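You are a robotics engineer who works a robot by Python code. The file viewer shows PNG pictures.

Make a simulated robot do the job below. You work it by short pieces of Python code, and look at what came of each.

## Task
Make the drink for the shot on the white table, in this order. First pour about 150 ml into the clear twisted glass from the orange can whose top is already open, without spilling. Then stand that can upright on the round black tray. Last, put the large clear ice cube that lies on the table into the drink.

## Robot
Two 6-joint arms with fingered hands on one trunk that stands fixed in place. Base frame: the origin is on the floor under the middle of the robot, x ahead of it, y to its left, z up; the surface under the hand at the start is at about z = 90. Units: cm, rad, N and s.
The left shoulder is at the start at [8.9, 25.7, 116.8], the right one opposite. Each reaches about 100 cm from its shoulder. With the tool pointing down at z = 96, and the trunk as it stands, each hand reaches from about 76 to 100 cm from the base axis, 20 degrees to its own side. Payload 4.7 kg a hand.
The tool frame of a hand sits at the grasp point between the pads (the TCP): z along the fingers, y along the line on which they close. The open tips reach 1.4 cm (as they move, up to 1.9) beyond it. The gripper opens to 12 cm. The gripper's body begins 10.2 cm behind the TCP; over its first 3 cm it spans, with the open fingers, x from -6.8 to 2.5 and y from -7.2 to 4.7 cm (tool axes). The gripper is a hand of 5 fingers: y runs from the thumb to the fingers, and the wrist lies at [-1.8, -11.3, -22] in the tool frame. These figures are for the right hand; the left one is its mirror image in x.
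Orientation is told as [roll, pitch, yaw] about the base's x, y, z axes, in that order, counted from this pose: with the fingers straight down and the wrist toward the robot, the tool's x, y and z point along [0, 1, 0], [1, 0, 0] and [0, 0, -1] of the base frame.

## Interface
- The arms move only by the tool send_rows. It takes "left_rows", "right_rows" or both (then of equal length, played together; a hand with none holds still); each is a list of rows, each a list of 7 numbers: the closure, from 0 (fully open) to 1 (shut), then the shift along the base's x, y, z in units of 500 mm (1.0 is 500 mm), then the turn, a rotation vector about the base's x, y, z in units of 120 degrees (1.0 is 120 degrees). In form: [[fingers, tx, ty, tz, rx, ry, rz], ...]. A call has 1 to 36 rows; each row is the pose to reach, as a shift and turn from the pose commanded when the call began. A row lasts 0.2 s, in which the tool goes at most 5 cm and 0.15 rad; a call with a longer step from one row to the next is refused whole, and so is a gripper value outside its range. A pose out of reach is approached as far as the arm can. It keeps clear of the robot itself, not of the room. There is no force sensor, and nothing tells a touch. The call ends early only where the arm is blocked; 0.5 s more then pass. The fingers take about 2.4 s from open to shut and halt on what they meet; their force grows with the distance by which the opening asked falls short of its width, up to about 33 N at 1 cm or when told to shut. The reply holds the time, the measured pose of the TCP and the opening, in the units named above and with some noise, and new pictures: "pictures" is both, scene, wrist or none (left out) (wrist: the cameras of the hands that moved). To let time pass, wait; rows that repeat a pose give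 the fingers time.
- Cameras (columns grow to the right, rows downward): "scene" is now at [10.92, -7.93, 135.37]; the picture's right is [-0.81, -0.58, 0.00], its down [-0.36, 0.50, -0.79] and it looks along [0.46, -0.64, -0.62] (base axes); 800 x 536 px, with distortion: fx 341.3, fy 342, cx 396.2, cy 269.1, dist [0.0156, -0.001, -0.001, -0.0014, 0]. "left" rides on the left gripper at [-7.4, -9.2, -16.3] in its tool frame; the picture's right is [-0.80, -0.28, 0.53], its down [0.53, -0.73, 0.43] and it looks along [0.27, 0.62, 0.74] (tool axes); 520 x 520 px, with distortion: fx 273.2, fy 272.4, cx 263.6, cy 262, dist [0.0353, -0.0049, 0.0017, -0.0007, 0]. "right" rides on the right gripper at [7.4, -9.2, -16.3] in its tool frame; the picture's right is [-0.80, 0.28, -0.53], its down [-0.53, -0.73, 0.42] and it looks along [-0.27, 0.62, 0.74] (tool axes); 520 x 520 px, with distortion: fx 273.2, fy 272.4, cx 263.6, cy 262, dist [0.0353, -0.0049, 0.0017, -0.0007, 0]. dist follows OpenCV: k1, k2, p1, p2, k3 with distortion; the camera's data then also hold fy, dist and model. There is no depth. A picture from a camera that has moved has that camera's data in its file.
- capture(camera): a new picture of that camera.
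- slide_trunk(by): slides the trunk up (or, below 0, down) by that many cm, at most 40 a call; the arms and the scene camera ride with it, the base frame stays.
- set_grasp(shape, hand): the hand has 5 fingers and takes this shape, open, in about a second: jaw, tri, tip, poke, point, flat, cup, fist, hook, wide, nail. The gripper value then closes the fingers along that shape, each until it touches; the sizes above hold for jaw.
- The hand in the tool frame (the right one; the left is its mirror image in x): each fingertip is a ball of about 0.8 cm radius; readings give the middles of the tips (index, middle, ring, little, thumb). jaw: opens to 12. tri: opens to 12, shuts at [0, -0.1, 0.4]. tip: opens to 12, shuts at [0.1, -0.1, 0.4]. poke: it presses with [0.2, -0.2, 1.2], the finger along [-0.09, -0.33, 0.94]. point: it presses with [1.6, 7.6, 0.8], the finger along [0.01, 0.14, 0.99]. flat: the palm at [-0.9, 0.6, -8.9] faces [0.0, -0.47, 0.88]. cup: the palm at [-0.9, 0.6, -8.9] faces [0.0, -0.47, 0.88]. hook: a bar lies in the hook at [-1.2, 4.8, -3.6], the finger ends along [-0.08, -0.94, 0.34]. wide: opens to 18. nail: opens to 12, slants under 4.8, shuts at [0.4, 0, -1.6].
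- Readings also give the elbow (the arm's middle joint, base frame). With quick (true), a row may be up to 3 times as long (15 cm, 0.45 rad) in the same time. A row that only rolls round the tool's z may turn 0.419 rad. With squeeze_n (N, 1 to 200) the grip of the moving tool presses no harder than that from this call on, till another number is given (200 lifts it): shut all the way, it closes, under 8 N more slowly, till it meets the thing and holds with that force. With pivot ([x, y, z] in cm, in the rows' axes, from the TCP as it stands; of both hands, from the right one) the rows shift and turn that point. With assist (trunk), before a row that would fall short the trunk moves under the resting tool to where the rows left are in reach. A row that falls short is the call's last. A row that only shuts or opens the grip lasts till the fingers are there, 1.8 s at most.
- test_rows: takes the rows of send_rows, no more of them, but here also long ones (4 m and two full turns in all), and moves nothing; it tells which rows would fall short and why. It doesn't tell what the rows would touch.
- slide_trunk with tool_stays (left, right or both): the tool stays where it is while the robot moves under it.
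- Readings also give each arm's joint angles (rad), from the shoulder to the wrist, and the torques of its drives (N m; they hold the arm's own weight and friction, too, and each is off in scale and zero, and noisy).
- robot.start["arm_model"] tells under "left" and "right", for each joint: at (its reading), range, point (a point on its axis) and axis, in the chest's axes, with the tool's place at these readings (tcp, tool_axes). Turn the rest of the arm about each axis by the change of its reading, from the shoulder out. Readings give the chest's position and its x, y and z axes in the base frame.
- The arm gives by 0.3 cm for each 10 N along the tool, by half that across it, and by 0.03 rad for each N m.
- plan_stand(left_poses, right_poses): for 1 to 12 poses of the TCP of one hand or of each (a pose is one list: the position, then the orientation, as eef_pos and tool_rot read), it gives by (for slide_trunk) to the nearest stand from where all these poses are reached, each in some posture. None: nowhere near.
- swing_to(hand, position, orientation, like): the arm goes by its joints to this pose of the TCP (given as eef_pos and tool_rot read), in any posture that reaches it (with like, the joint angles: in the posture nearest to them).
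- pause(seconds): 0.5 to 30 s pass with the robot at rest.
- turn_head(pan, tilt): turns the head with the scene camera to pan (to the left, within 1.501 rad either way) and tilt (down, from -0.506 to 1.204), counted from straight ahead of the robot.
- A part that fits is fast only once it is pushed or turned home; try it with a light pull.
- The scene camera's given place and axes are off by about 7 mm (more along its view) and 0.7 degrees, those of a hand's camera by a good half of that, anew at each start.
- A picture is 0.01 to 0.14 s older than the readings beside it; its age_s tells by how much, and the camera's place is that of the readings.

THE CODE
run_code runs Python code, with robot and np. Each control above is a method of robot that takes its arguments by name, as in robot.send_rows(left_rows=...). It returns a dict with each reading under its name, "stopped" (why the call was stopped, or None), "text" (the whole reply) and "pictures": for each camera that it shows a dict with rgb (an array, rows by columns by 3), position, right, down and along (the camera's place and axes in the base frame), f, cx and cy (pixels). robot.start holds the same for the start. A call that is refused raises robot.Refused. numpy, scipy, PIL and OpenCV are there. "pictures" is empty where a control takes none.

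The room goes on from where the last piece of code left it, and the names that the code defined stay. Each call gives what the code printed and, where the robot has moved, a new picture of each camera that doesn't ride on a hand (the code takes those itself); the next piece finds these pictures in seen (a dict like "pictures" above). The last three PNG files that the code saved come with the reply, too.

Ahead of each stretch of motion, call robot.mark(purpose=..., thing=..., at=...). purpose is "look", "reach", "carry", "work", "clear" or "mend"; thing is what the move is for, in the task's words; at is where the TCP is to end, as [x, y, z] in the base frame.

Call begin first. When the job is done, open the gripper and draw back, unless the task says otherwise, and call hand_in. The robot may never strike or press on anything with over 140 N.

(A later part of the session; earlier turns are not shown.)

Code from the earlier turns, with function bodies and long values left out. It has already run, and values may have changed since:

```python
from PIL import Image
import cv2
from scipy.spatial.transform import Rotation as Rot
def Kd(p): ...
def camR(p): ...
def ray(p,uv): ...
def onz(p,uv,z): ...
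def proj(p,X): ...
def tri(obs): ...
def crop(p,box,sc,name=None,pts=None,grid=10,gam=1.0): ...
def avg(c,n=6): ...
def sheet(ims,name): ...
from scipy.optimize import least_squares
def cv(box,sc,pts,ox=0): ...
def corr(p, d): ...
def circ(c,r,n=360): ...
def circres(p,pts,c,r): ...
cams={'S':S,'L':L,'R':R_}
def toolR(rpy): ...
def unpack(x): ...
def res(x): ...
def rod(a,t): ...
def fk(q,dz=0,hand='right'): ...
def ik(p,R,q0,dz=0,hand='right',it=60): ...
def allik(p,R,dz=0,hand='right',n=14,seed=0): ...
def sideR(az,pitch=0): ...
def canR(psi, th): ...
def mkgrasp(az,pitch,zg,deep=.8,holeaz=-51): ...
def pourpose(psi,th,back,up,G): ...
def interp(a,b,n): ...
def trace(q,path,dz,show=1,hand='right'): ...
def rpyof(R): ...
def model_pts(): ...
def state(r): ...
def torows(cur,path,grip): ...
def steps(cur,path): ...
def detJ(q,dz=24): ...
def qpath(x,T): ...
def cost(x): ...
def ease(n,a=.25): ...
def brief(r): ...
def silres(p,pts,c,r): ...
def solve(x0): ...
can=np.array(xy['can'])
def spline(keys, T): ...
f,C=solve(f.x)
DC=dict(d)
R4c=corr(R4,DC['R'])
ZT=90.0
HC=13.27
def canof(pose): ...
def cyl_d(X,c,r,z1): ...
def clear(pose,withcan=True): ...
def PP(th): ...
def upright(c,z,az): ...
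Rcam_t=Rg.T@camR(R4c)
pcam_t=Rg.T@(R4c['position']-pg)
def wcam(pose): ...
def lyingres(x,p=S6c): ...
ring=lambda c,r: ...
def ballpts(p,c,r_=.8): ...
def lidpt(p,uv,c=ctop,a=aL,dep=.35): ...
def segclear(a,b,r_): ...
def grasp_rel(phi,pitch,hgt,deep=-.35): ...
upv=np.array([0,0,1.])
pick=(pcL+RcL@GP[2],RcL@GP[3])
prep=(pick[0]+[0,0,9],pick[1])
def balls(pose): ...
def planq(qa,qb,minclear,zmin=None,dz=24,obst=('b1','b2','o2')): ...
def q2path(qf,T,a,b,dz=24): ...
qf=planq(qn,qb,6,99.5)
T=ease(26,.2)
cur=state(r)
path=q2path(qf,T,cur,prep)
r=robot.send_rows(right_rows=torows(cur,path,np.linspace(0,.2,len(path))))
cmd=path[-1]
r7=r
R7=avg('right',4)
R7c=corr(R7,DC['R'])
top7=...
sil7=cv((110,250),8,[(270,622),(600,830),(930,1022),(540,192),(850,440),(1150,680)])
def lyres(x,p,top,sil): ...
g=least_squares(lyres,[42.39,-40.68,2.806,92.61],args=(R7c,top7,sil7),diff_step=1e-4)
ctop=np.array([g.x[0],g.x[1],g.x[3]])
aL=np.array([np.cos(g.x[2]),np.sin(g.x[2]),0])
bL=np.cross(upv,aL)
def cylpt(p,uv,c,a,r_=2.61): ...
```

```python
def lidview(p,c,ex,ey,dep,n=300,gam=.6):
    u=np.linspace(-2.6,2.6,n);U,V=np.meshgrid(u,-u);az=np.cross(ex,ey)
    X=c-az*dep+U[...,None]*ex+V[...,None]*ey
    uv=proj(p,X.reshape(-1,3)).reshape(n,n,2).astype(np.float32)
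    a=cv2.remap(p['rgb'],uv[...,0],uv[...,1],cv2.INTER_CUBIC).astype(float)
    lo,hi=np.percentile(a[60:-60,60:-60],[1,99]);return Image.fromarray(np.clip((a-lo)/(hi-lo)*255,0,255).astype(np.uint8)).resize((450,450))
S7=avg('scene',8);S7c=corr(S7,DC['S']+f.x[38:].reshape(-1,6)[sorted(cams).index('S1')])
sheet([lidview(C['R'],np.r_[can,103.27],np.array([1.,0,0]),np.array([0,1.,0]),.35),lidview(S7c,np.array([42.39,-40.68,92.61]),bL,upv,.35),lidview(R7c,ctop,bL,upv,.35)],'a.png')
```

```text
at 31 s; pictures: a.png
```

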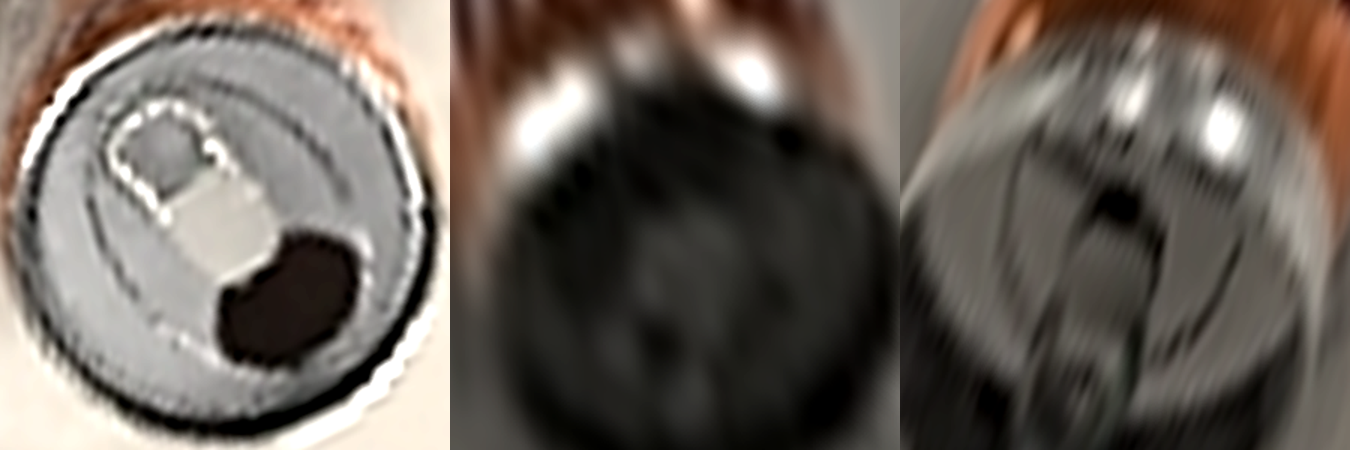

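```python
ctop=np.array([42.42,-40.76,92.54])
hx=np.cos(np.radians(16))*upv+np.sin(np.radians(16))*bL
RcL=np.c_[hx,np.cross(aL,hx),aL];pcL=ctop-aL*HC
GP=grasp_rel(159,18,7.0,deep=-.3)
pick=(pcL+RcL@GP[2],RcL@GP[3]);print(pick[0],rpyof(pick[1]))
cur=state(r7)
path=[interp(cur,pick,100)[int(round(t*100))-1] for t in ease(7)]
r=robot.send_rows(right_rows=torows(cur,path,np.linspace(.22,.36,7)));brief(r);r8=r
R8=avg('right',3);R8c=corr(R8,DC['R'])
crop(R8,(140,190,420,470),4,'a.png',pts=proj(R8c,np.vstack([ring(ctop,2.46),ring(ctop-aL*12.9,2.55)])),grid=20,gam=.8)
ps_,Rs_=state(r)
for t in np.array(r['right_fingertips'])[[0,1,4]]:
    X=ps_+Rs_@t-ctop;print('tip: along %.2f side %.2f up %.2f'%(X@aL,X@bL,X[2]))
```

```text
[ 48.28 -42.71  92.82] [-0.31  0.09  1.25]
t 32.6 stopped None 
 pos [48.03, -42.6, 92.84] rot [-0.312, 0.089, 1.24] w 7.71 
 q [-0.035, 0.82, 0.0, 2.042, 1.14, -1.29, -1.016] 
 tau [10.64, 17.0, -0.9, 7.08, 0.57, 0.81, 0.24] elb [9.01, -57.75, 108.53] chest [0.46, -0.28, 137.53] 
 tips [[1.02, 4.51, 0.45], [-1.05, 4.75, 0.51], [-3.03, -0.8, -6.58], [-4.25, -0.86, -7.36], [-0.04, -4.77, 0.39]]
["right joints allow a turn about the tool's z of: [2.967, -0.873]"]
tip: along -5.10 side -4.48 up -0.84
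tip: along -7.09 side -4.75 up -0.28
tip: along -6.03 side 4.74 up 0.37
at 33 s; pictures: scene, a.png
```

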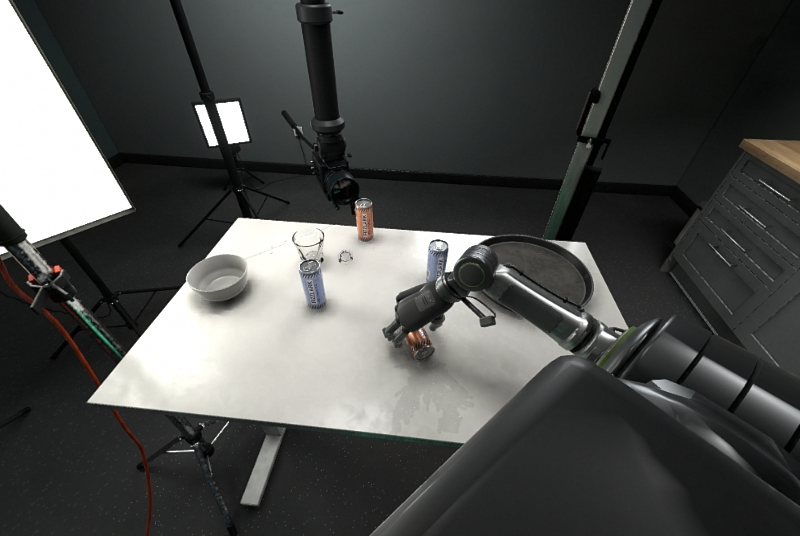

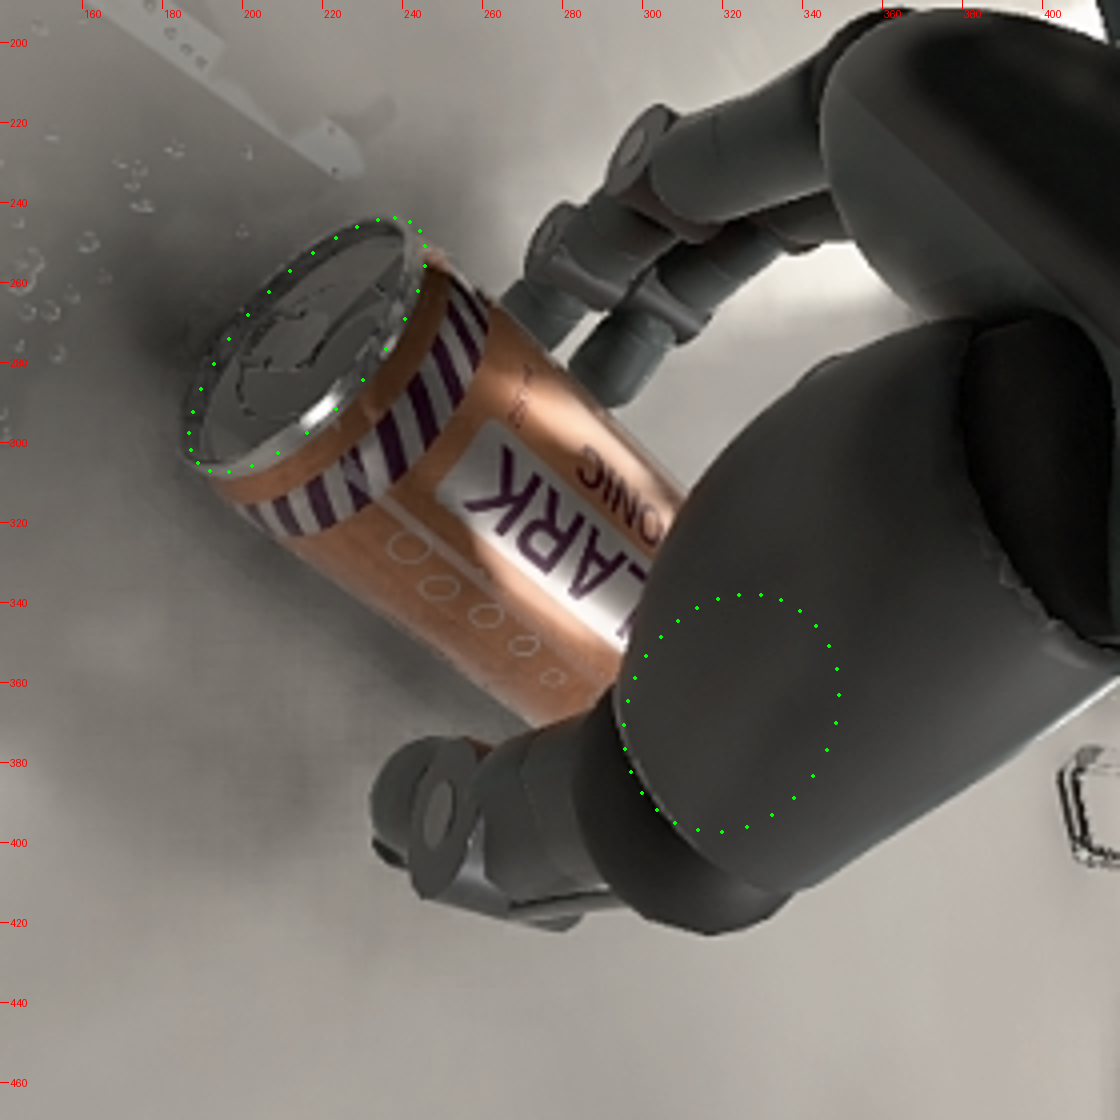

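```python
r=robot.send_rows(right_rows=[[1,0,0,0,0,0,0]],squeeze_n=25);brief(r);r9=r
R9=avg('right',3);R9c=corr(R9,DC['R'])
crop(R9,(140,190,420,470),4,'a.png',pts=proj(R9c,np.vstack([ring(ctop,2.46),ring(ctop-aL*12.9,2.55)])),grid=20,gam=.8)
ps_,Rs_=state(r)
for t in np.array(r['right_fingertips'])[[0,1,4]]:
    X=ps_+Rs_@t-ctop;print('tip: along %.2f side %.2f up %.2f'%(X@aL,X@bL,X[2]))
```

```text
t 34.9 stopped None 
 pos [48.01, -42.63, 92.65] rot [-0.312, 0.089, 1.238] w 4.04 
 q [-0.035, 0.819, 0.0, 2.042, 1.138, -1.29, -1.016] 
 tau [11.72, 17.17, -0.89, 7.98, 0.79, 0.94, 0.23] elb [9.01, -57.75, 108.53] chest [0.48, -0.3, 137.53] 
 tips [[1.11, 2.78, 0.5], [-1.15, 2.89, 0.44], [-2.85, -0.91, -7.2], [-4.31, -0.76, -7.88], [0.12, -3.01, 0.27]]
["right joints allow a turn about the tool's z of: [2.967, -0.873]"]
tip: along -5.01 side -2.71 up -0.95
tip: along -7.15 side -2.87 up -0.21
tip: along -5.84 side 3.01 up 0.08
at 35 s; pictures: scene, a.png
```

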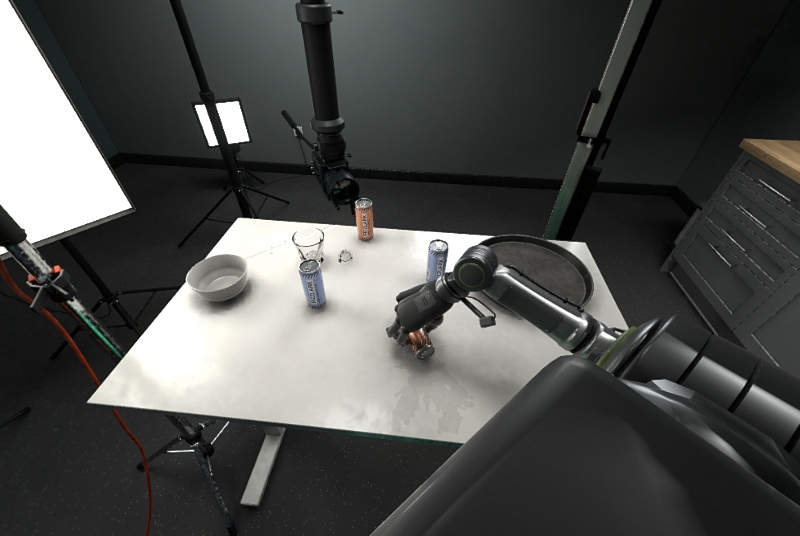

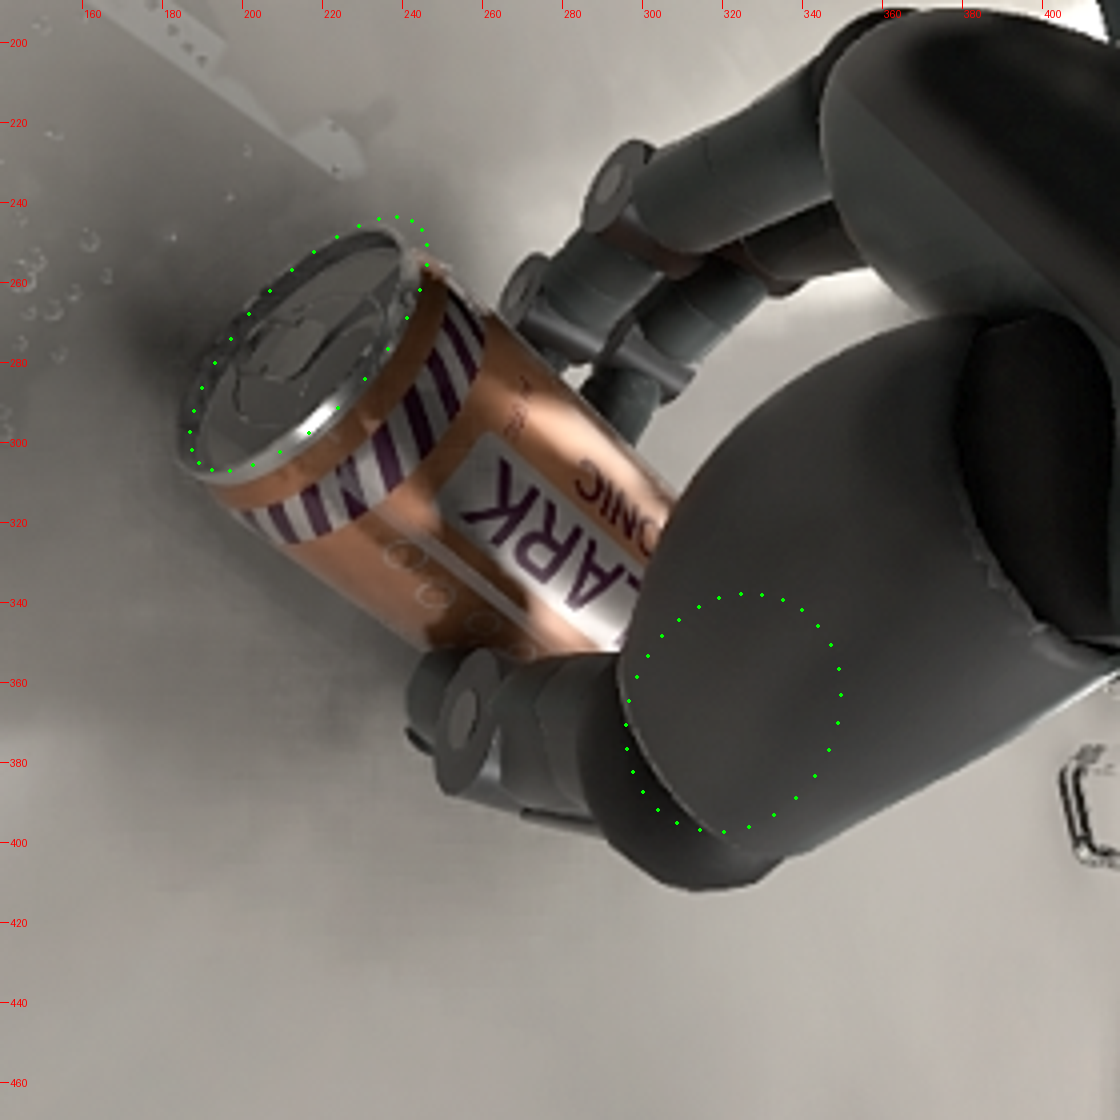

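```python
cur=(np.array([48.02,-42.62,92.75]),state(r9)[1])
piv=pcL-upv*2.6
def tiltup(deg,lift):
    Rr=rod(np.cross(aL,upv),np.radians(deg));return (piv+Rr@(cur[0]-piv)+upv*lift,Rr@cur[1])
path=[tiltup(2,.1),tiltup(5,.35),tiltup(8,.6),tiltup(10,.8)]
r=robot.send_rows(right_rows=torows(cur,path,1));brief(r);r10=r
Ra=robot.capture(camera='right')['pictures']['right']
r=robot.pause(seconds=2);brief(r);r11=r
Rb=robot.capture(camera='right')['pictures']['right']
marks=cv((140,190),4,[(182,440),(215,485),(385,228),(295,542),(470,520),(505,460),(568,605)])
sheet([crop(p_,(170,230,330,400),4,pts=marks,gam=.8) for p_ in (R9,Ra,Rb)],'a.png')
```

```text
t 36.4 stopped None 
 pos [48.55, -42.87, 94.77] rot [-0.135, 0.088, 1.256] w 3.98 
 q [0.079, 0.852, 0.0, 1.953, 1.281, -1.45, -0.948] 
 tau [15.04, 19.34, -1.11, 6.94, 1.05, 0.68, 0.21] elb [13.17, -58.82, 109.72] chest [0.59, -0.38, 137.51] 
 tips [[1.03, 2.8, 0.52], [-1.15, 2.89, 0.44], [-3.0, -0.54, -7.81], [-4.35, -0.66, -8.47], [0.12, -3.01, 0.27]]
["right joints allow a turn about the tool's z of: [2.618, -0.698]"]
t 38.6 stopped None 
 pos [48.56, -42.86, 94.78] rot [-0.135, 0.088, 1.256] w 3.92 
 q [0.079, 0.852, 0.0, 1.953, 1.281, -1.45, -0.948] 
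 tau [14.96, 19.06, -1.24, 6.95, 0.96, 0.72, 0.14] elb [13.26, -58.88, 109.98] chest [0.57, -0.39, 137.51] 
 tips [[1.03, 2.8, 0.52], [-1.15, 2.89, 0.44], [-3.0, -0.54, -7.81], [-4.35, -0.66, -8.47], [-0.1, -3.02, 0.36]]
at 39 s; pictures: scene, a.png
```

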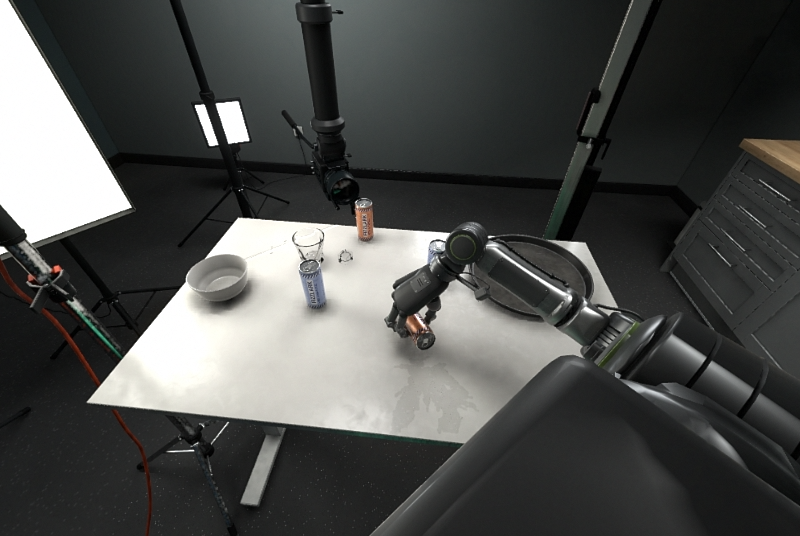

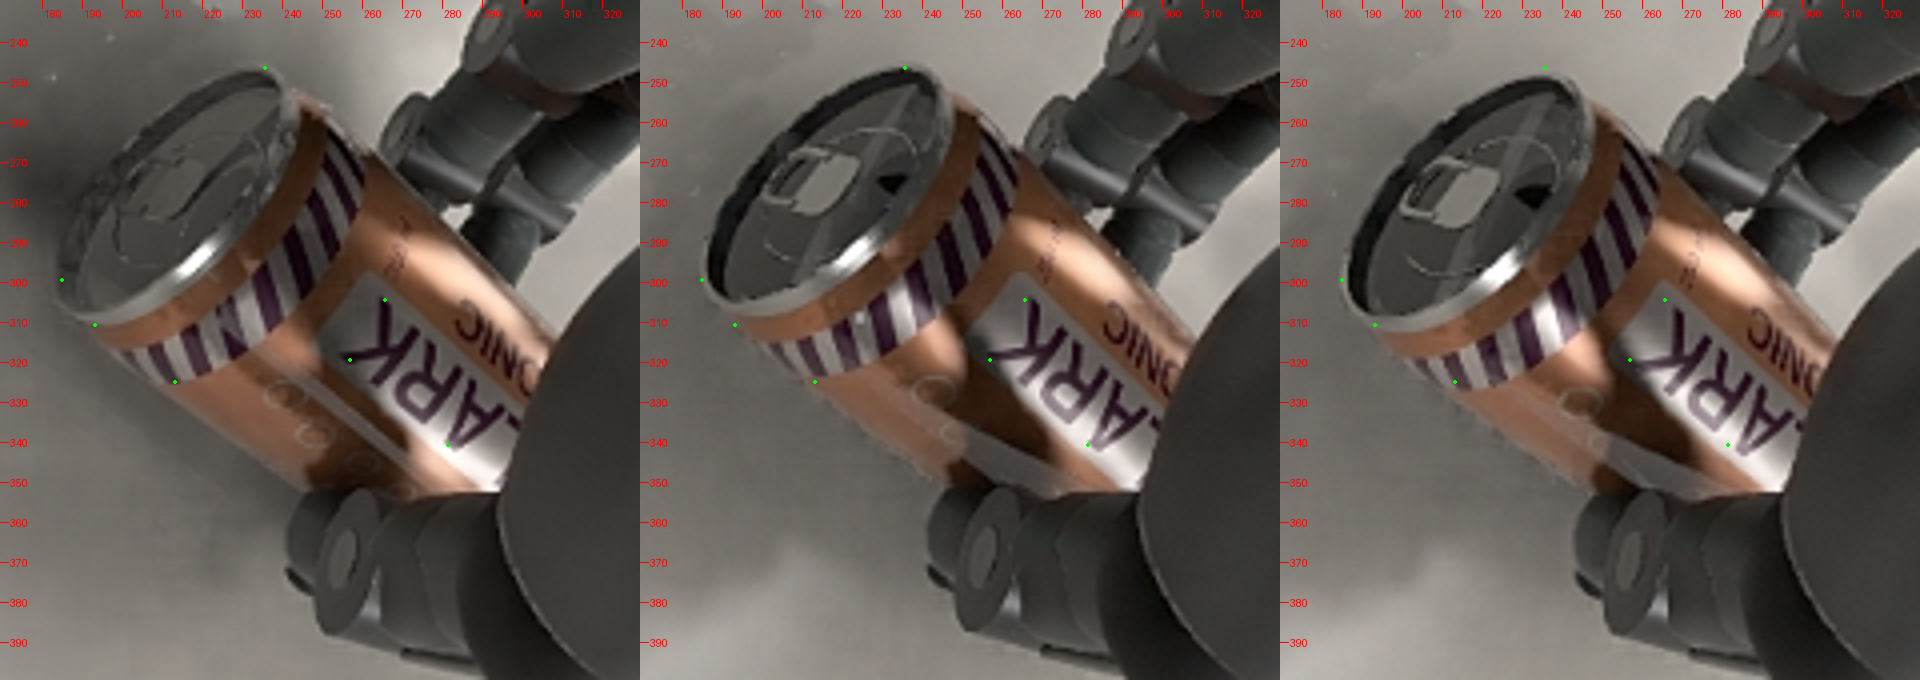

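```python
Rc_=avg('right',4)
for nm,p_ in (('a',R9),('b',Ra),('c',Rc_)): crop(p_,(175,235,315,365),8,nm+'.png',gam=.7)
```

```text
at 39 s; pictures: a.png, b.png, c.png
```

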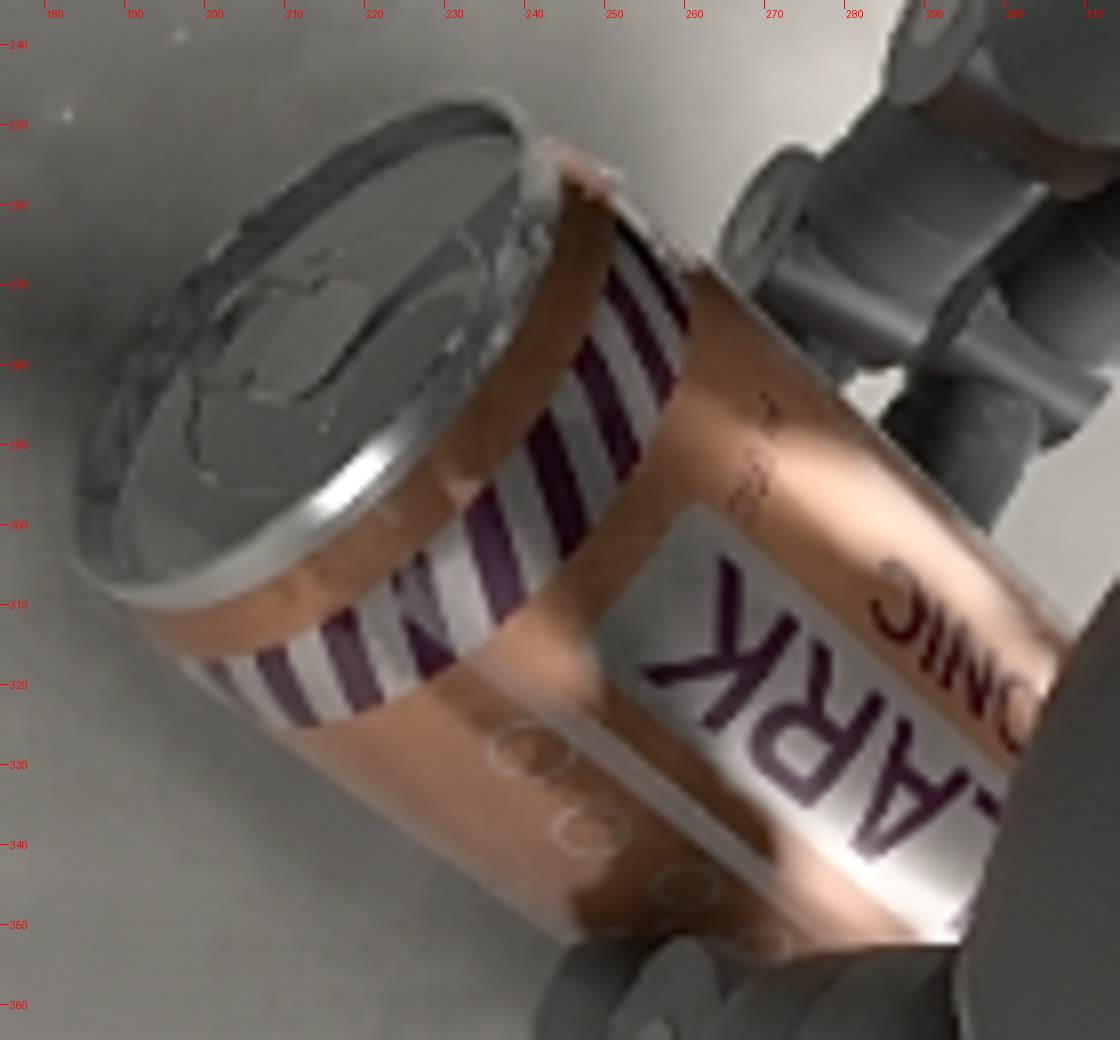

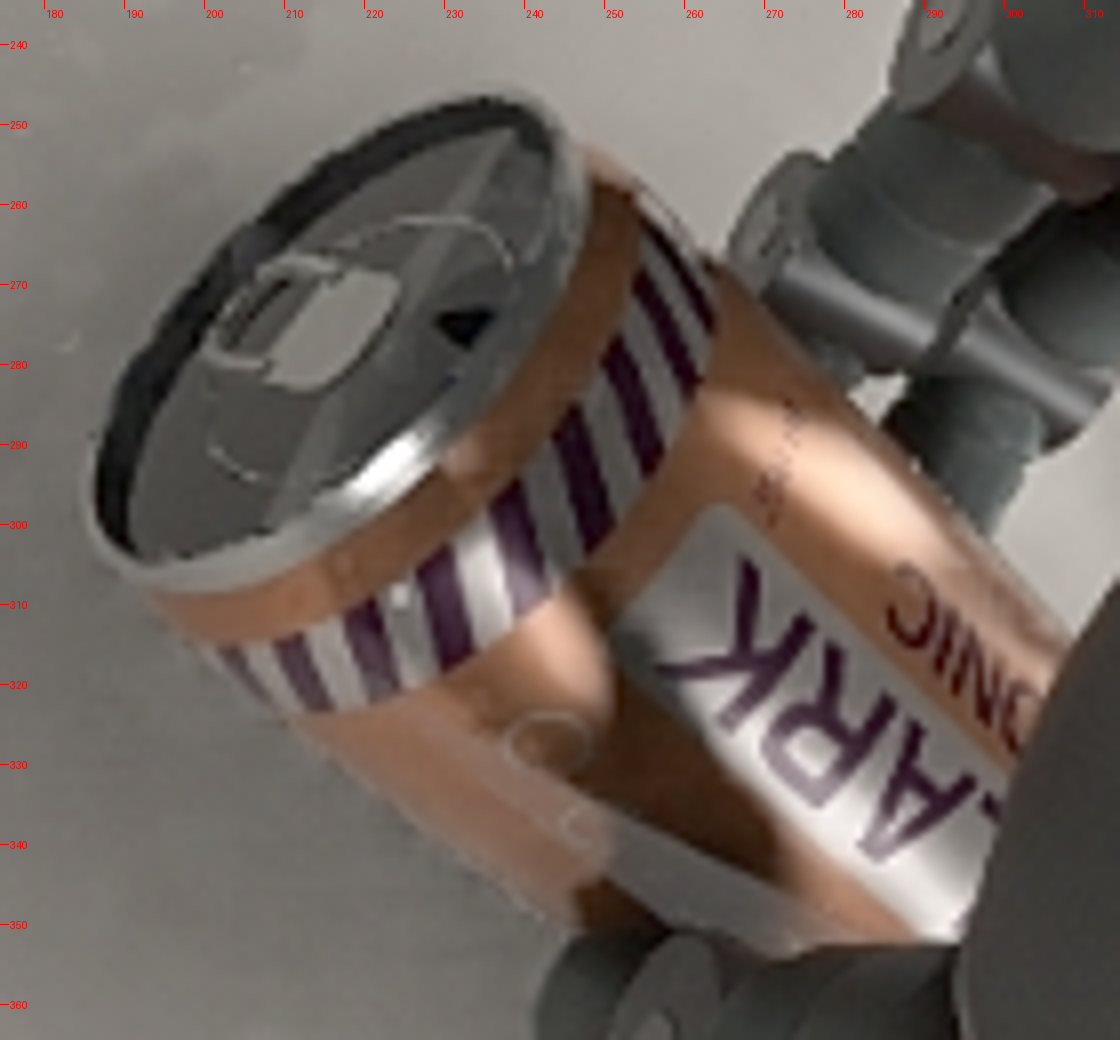

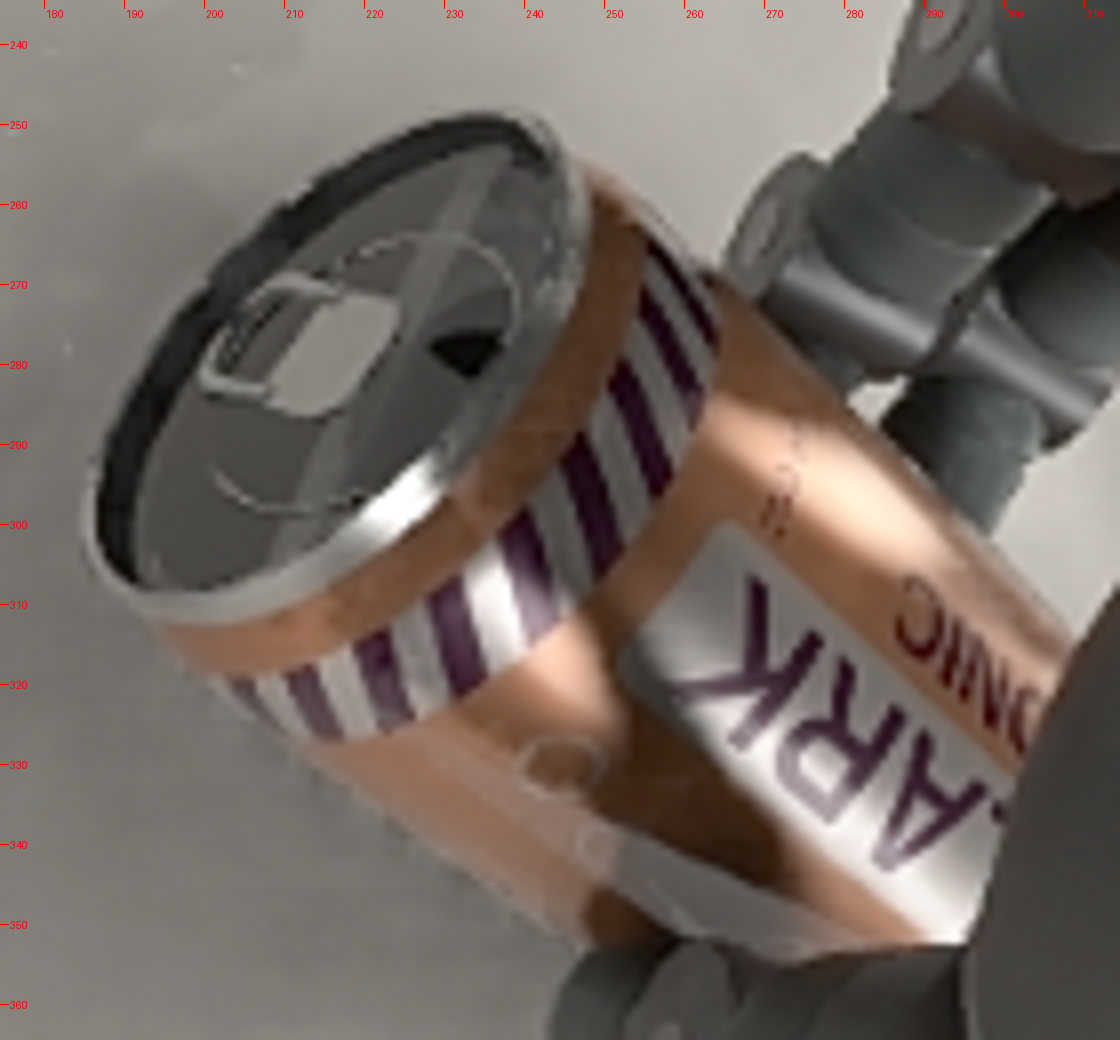

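```python
B=(175,235)
LM={'9':[(725,560),(645,678),(712,725),(868,858),(962,772),(527,748),(312,726),(505,622),(575,556),(632,474),(905,565)],
    'a':[(747,560),(660,670),(727,726),(876,860),(966,776),(547,740),(325,712),(530,610),(598,546),(657,470),(918,568)],
    'c':[(757,580),(674,688),(738,746),(886,870),(977,786),(560,765),(337,740),(542,634),(610,570),(665,490),(926,580)]}
RM={'9':[(78,555),(110,400),(250,215),(400,108),(470,92),(520,135),(505,270),(420,400),(300,510),(180,580),(115,590)],
    'a':[(86,490),(130,360),(270,200),(420,108),(500,92),(555,135),(545,265),(450,390),(320,495),(190,562),(120,565)],
    'c':[(85,510),(130,385),(275,215),(420,125),(500,110),(560,160),(552,290),(460,410),(330,515),(200,588),(120,585)]}
SM={'9':[(280,740),(540,920),(720,285),(1060,630)],'a':[(300,745),(560,925),(740,280),(1065,625)],'c':[(300,755),(570,940),(745,295),(1065,630)]}
def toolcam(p,rr):
    ps_,Rs_=state(rr);q=dict(R4c);q['position']=pcam_t;q['right'],q['down'],q['along']=Rcam_t.T;return q
TC=toolcam(R9,r9)
def fitcan(x0,rim,sil,lm=None,lm3=None,p=TC,prior=None):
    # x: top centre (3), rotvec of the can frame (3)
    def res(x):
        R=Rot.from_rotvec(x[3:]).as_matrix();c=x[:3];a=R[:,2];o=[]
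        t=np.linspace(0,2*np.pi,1440);Cp=proj(p,c+2.5*(np.cos(t)[:,None]*R[:,0]+np.sin(t)[:,None]*R[:,1]))
        for uv in rim:
            i=np.argmin(((Cp[:-1]-uv)**2).sum(1));tg=Cp[i+1]-Cp[i];tg/=np.linalg.norm(tg);dd=np.array(uv)-Cp[i];o.append(tg[0]*dd[1]-tg[1]*dd[0])
        for uv in sil:
            o_,v=ray(p,uv);n=np.cross(v,a);n/=np.linalg.norm(n);o.append((abs(n@(c-o_))-2.61)*14)
        if lm is not None: o+=list(2*(proj(p,c+lm3@R.T)-np.array(lm)).ravel())
        else: o.append(30*Rot.from_matrix(Rot.from_rotvec(x0[3:]).as_matrix().T@R).as_rotvec()[2])
        return o
    g=least_squares(res,x0);return g.x,np.sqrt(np.mean(g.fun**2))
ps_,Rs_=state(r9)
x9,e=fitcan(np.r_[Rs_.T@(ctop-ps_),Rot.from_matrix(Rs_.T@RcL).as_rotvec()],cv(B,8,RM['9']),cv(B,8,SM['9']));print(e)
R9m=Rot.from_rotvec(x9[3:]).as_matrix()
LM3=np.array([R9m.T@(cylpt(TC,uv,x9[:3],R9m[:,2])-x9[:3]) for uv in cv(B,8,LM['9'])])
def report(x,rr):
    R=Rot.from_rotvec(x[3:]).as_matrix();a=R[:,2];s_=(np.array([0,0,.4])-x[:3])@a;ps_,Rs_=state(rr)
    aw=Rs_@a;bw=ps_+Rs_@(x[:3]-a*HC)
    print('grip %.2f below top, axis pt'%-s_,x[:3]+a*s_,'axis',a,'pitch %.1f'%np.degrees(np.arctan2(-a[2],a[0])),'| elev %.1f'%np.degrees(np.arcsin(aw[2])),'lowest %.2f'%(bw[2]+.3*aw[2]-2.58*np.sqrt(1-aw[2]**2)))
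report(x9,r9);XS={}
for k,rr in (('a',r10),('c',r11)):
    x,e=fitcan(x9,cv(B,8,RM[k]),cv(B,8,SM[k]),cv(B,8,LM[k]),LM3);print(e);report(x,rr);XS[k]=x
```

```text
0.42935241334506236
grip 5.47 below top, axis pt [0.12 0.51 0.77] axis [ 0.95 -0.01 -0.3 ] pitch 17.7 | elev -0.2 lowest 89.28
0.740572159795141
grip 5.44 below top, axis pt [0.11 0.53 0.74] axis [ 0.94  0.01 -0.33] pitch 19.4 | elev 11.6 lowest 89.94
0.8291569703235026
grip 5.33 below top, axis pt [0.11 0.45 0.7 ] axis [ 0.94 -0.01 -0.34] pitch 19.6 | elev 11.9 lowest 89.94
at 39 s; pictures: none, as the robot has not moved
```

```python
# can in the hand: the pose at the pick, plus the measured change
p9,R9t=state(r9);Rc_t=R9t.T@RcL;top_t=R9t.T@(ctop-p9)+[0,-.08,.05]
dR=Rot.from_rotvec(XS['c'][3:]).as_matrix()@Rot.from_rotvec(x9[3:]).as_matrix().T
gp=np.array([0,0,.4]);Rc_t=dR@Rc_t;top_t=gp+dR@(top_t-gp)-Rc_t[:,2]*.1;bot_t=top_t-Rc_t[:,2]*HC
G=(None,None,-Rc_t.T@bot_t,Rc_t.T);print(G[2],G[3])
cur=state(r11);pcn,Rcn=canof(cur);e0=np.degrees(np.arcsin(Rcn[2,2]));print(pcn,e0)
ah=Rcn[:,2]*[1,1,0];ah/=np.linalg.norm(ah)
SPOT=np.array([53.,-41.])
def rise(e,yaw,b,lift):
    Rc=rod(upv,np.radians(yaw))@rod(np.cross(ah,upv),np.radians(e-e0))@Rcn
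    z=ZT+lift+2.6*np.cos(np.radians(e));pc=np.r_[b,z];return pc+Rc@G[2],Rc@G[3]
l0=pcn[2]-ZT-2.6*np.cos(np.radians(e0))
def risepath(T,yaw1):
    return [rise(e0+(90-e0)*(1-(1-t)**1.25),yaw1*t,pcn[:2]+(SPOT-pcn[:2])*t,l0+(.9-l0)*t) for t in T]
for yaw1 in (-130,-150):
    path=risepath(ease(22,.2),yaw1);print(steps(cur,path).max(0))
    qs=trace(np.array(r11['right_joint angles']),path,24,0)
    for pp,q in list(zip(path,qs))[::3]: print(pp[0],q,'az %.0f'%np.degrees(np.arctan2(pp[1][1,2],pp[1][0,2])),clear(pp))
```

```text
[0.12 0.13 7.5 ] [[-0.32 -0.35 -0.88]
 [-0.11  0.94 -0.33]
 [ 0.94 -0.01 -0.34]]
[ 55.46 -45.28  93.07] 12.03498720870186
[1.03 0.15]
[ 48.65 -42.6   94.95] [ 0.1   0.84  0.    1.93  1.27 -1.47 -0.91] az -58 b1 15.8 b2 11.7 o2 33.1 gl 28.2 ice 25.0 tab 0.6
[ 49.65 -40.76  96.16] [ 0.17  0.8   0.    1.89  1.27 -1.53 -0.59] az -167 b1 13.8 b2 12.6 o2 32.4 gl 25.7 ice 23.8 tab 0.6
[ 51.61 -39.24  97.49] [ 0.2   0.81  0.    1.8   1.34 -1.47 -0.22] az 139 b1 11.8 b2 10.3 o2 29.3 gl 23.2 ice 20.8 tab 0.7
[ 53.43 -39.04  98.33] [ 0.14  0.85  0.    1.76  1.43 -1.25  0.09] az 112 b1 12.2 b2 7.6 o2 27.3 gl 22.2 ice 19.4 tab 0.8
[ 54.44 -39.77  98.72] [ 0.    0.88  0.    1.81  1.45 -0.93  0.38] az 89 b1 13.7 b2 6.9 o2 26.8 gl 23.1 ice 19.4 tab 0.9
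[ 54.37 -40.72  98.74] [-0.16  0.84  0.    1.91  1.23 -0.58  0.79] az 68 b1 15.5 b2 7.5 o2 28.1 gl 24.8 ice 20.4 tab 1.0
[ 53.46 -41.22  98.52] [-0.28  0.68  0.    2.04  0.49 -0.43  1.52] az 47 b1 17.2 b2 8.3 o2 29.9 gl 27.6 ice 22.7 tab 1.1
[ 52.92 -41.15  98.4 ] [-0.31  0.55  0.    2.09  0.08 -0.48  1.85] az 37 b1 17.9 b2 9.1 o2 31.2 gl 28.8 ice 24.2 tab 1.1
[1.12 0.16]
[ 48.66 -42.56  94.95] [ 0.1   0.84  0.    1.93  1.27 -1.47 -0.91] az -58 b1 15.7 b2 11.7 o2 33.1 gl 28.2 ice 25.0 tab 0.6
[ 49.83 -40.52  96.16] [ 0.16  0.8   0.    1.9   1.25 -1.52 -0.55] az -169 b1 13.6 b2 12.6 o2 32.3 gl 25.4 ice 23.5 tab 0.6
[ 52.1  -38.95  97.49] [ 0.18  0.81  0.    1.84  1.29 -1.42 -0.12] az 133 b1 11.7 b2 10.4 o2 28.9 gl 23.0 ice 20.4 tab 0.7
[ 54.11 -38.95  98.33] [ 0.1   0.85  0.    1.83  1.32 -1.17  0.27] az 103 b1 12.4 b2 8.1 o2 27.0 gl 22.2 ice 19.1 tab 0.8
[ 55.04 -39.93  98.72] [-0.05  0.86  0.    1.92  1.17 -0.83  0.72] az 77 b1 14.1 b2 7.2 o2 26.9 gl 23.5 ice 19.4 tab 0.9
[ 54.68 -40.97  98.74] [-0.21  0.75  0.    2.06  0.61 -0.63  1.39] az 52 b1 15.3 b2 7.9 o2 28.7 gl 26.2 ice 21.4 tab 1.0
[ 53.48 -41.31  98.52] [-0.28  0.46  0.    2.16 -0.1  -0.69  1.92] az 28 b1 17.2 b2 9.4 o2 31.5 gl 28.7 ice 24.8 tab 1.1
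[ 52.88 -41.12  98.4 ] [-0.29  0.27  0.    2.18 -0.4  -0.75  2.05] az 17 b1 17.8 b2 10.6 o2 33.2 gl 29.4 ice 25.9 tab 1.1
at 39 s; pictures: none, as the robot has not moved
```

```python
path=risepath(ease(25,.2),-150);print(steps(cur,path).max(0))
rows=torows(cur,path,1);t_=robot.test_rows(right_rows=rows)['text'];print(t_)
if t_.startswith('every'):
    r=robot.send_rows(right_rows=rows);brief(r);r12=r;cmd=path[-1];print(cmd[0],rpyof(cmd[1]))
    R12=avg('right',3);crop(R12,(175,235,315,365),8,'a.png',gam=.7);crop(R12,(0,0,520,520),2,'b.png',grid=20,gam=.8)
```

```text
[1.   0.14]
every row is in reach
right fingertips at the last pose, as now bent (base frame): [[54.6, -43.6, 99.2], [53.8, -43.9, 97.3], [44.8, -43.0, 98.3], [43.8, -43.1, 97.2], [52.4, -38.2, 98.3]]
t 44.2 stopped None 
 pos [53.04, -41.09, 98.52] rot [1.224, 0.006, -1.28] w 3.86 
 q [-0.295, 0.272, 0.0, 2.19, -0.403, -0.749, 2.044] 
 tau [6.15, 7.54, -0.84, 12.17, -1.19, 1.59, 0.15] elb [-2.89, -37.96, 97.38] chest [0.44, -0.33, 137.56] 
 tips [[1.0, 2.64, 0.51], [-1.15, 2.89, 0.44], [-3.0, -0.54, -7.81], [-4.35, -0.66, -8.47], [-0.05, -2.99, 0.4]]
["right joints allow a turn about the tool's z of: [1.222, -0.524]"]
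[ 52.88 -41.12  98.4 ] [ 1.23  0.01 -1.28]
at 44 s; pictures: scene, a.png, b.png
```

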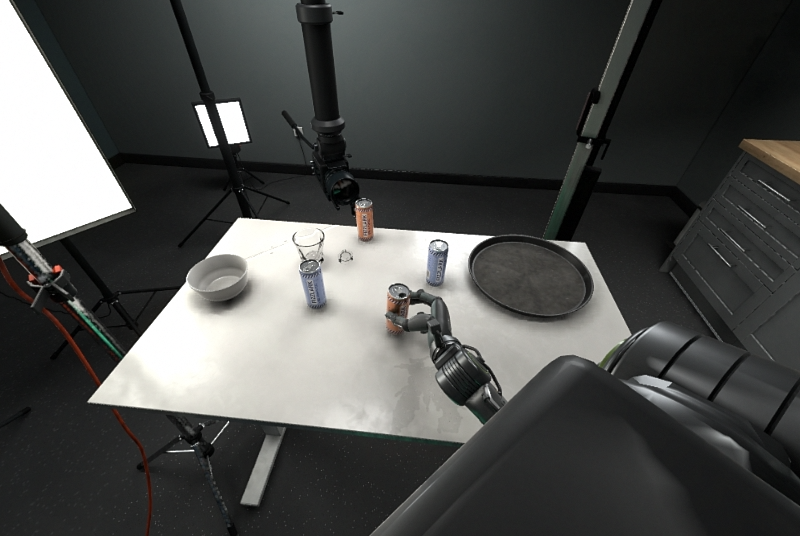

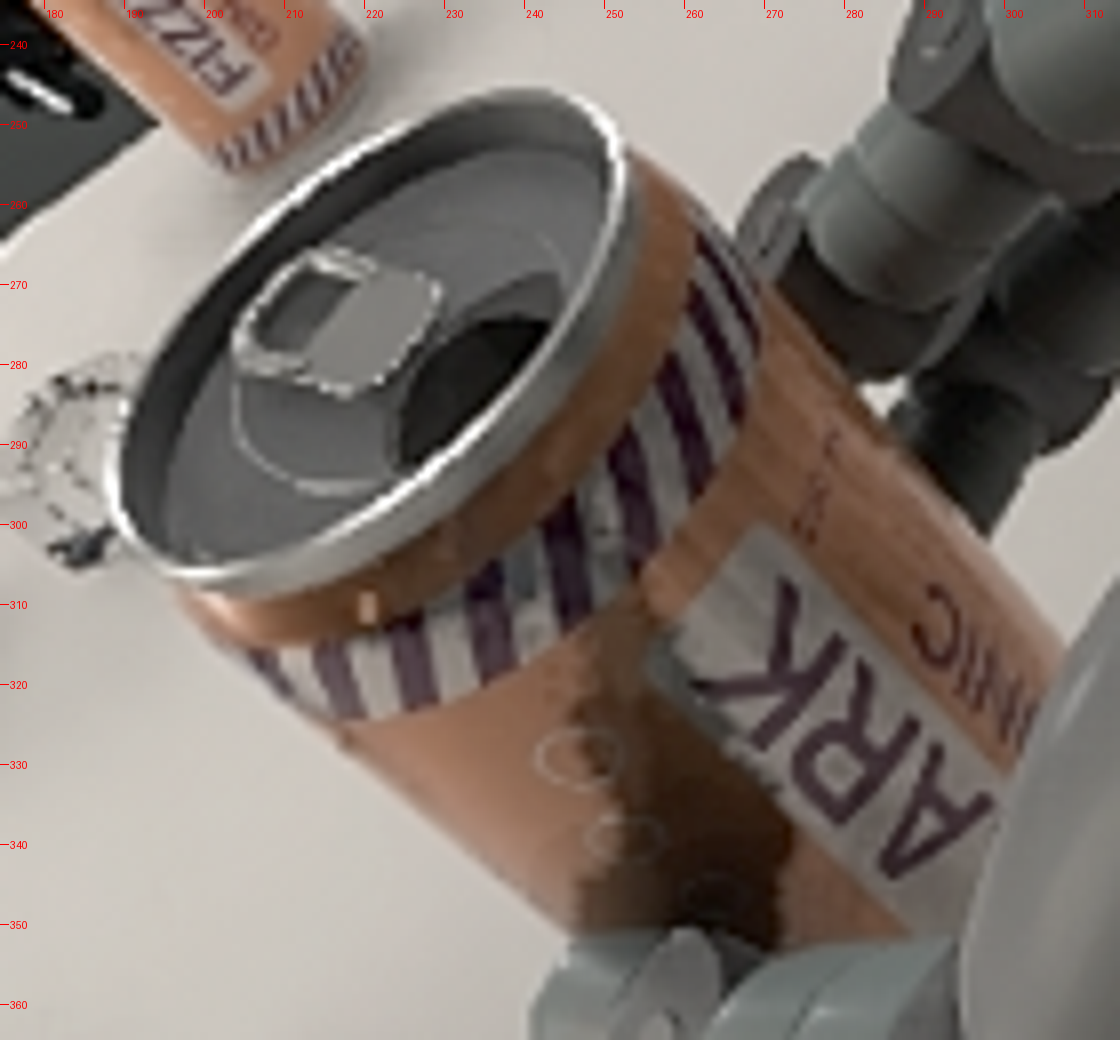

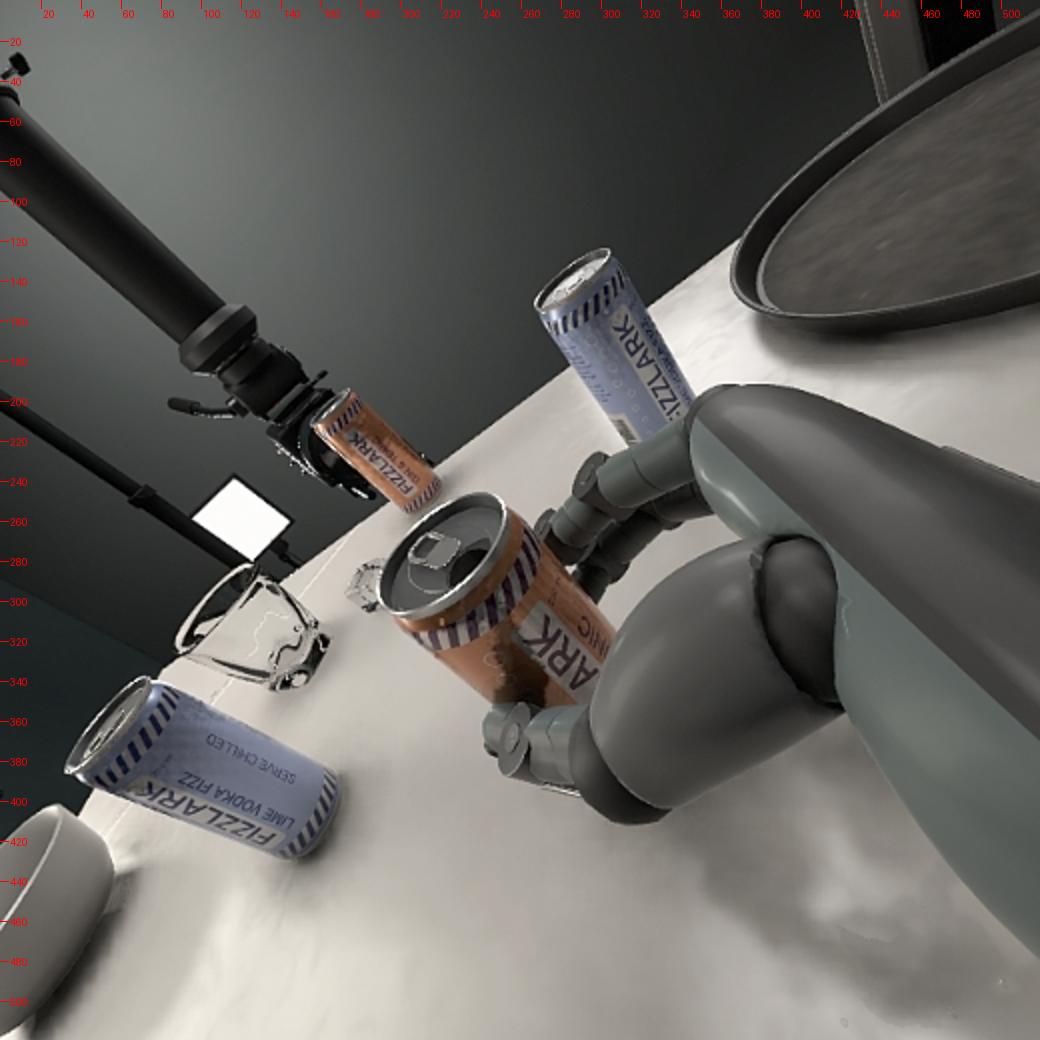

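```python
LM['12']=[(787,580),(692,683),(757,746),(886,878),(990,796),(577,757),(355,718),(575,632),(645,568),(700,490),(942,590)]
RM['12']=[(113,480),(150,360),(280,215),(420,120),(520,88),(600,115),(612,215),(520,370),(400,485),(260,565),(160,565)]
SM['12']=[(330,735),(560,935),(780,295),(1060,635)]
x,e=fitcan(XS['c'],cv(B,8,RM['12']),cv(B,8,SM['12']),cv(B,8,LM['12']),LM3);print(e);report(x,r12);XS['12']=x
R12c=corr(R12,DC['R']);ps_,Rs_=state(r12);Rw=Rs_@Rot.from_rotvec(x[3:]).as_matrix();cw=ps_+Rs_@x[:3];print(cw,Rw)
S12=avg('scene',8);S12c=corr(S12,DC['S']+f.x[38:].reshape(-1,6)[sorted(cams).index('S1')])
pc_,Rc2=canof(state(r12))
pts=proj(S12c,np.vstack([circ(pc_+[0,0,HC],2.46,30),circ(pc_+[0,0,.4],2.55,30)]))
ex=np.array([1.,0,0]);ex=ex-Rw[:,2]*(ex@Rw[:,2]);ex/=np.linalg.norm(ex)
sheet([crop(S12,(375,275,435,345),12,pts=pts),lidview(R12c,cw,ex,np.cross(Rw[:,2],ex),.35)],'a.png')
```

```text
0.8010508475674257
grip 5.33 below top, axis pt [0.09 0.48 0.62] axis [ 0.92  0.01 -0.38] pitch 22.6 | elev 87.1 lowest 90.63
[ 53.55 -41.54 103.71] [[-1.   -0.09 -0.04]
 [ 0.09 -1.   -0.03]
 [-0.04 -0.03  1.  ]]
at 44 s; pictures: a.png
```

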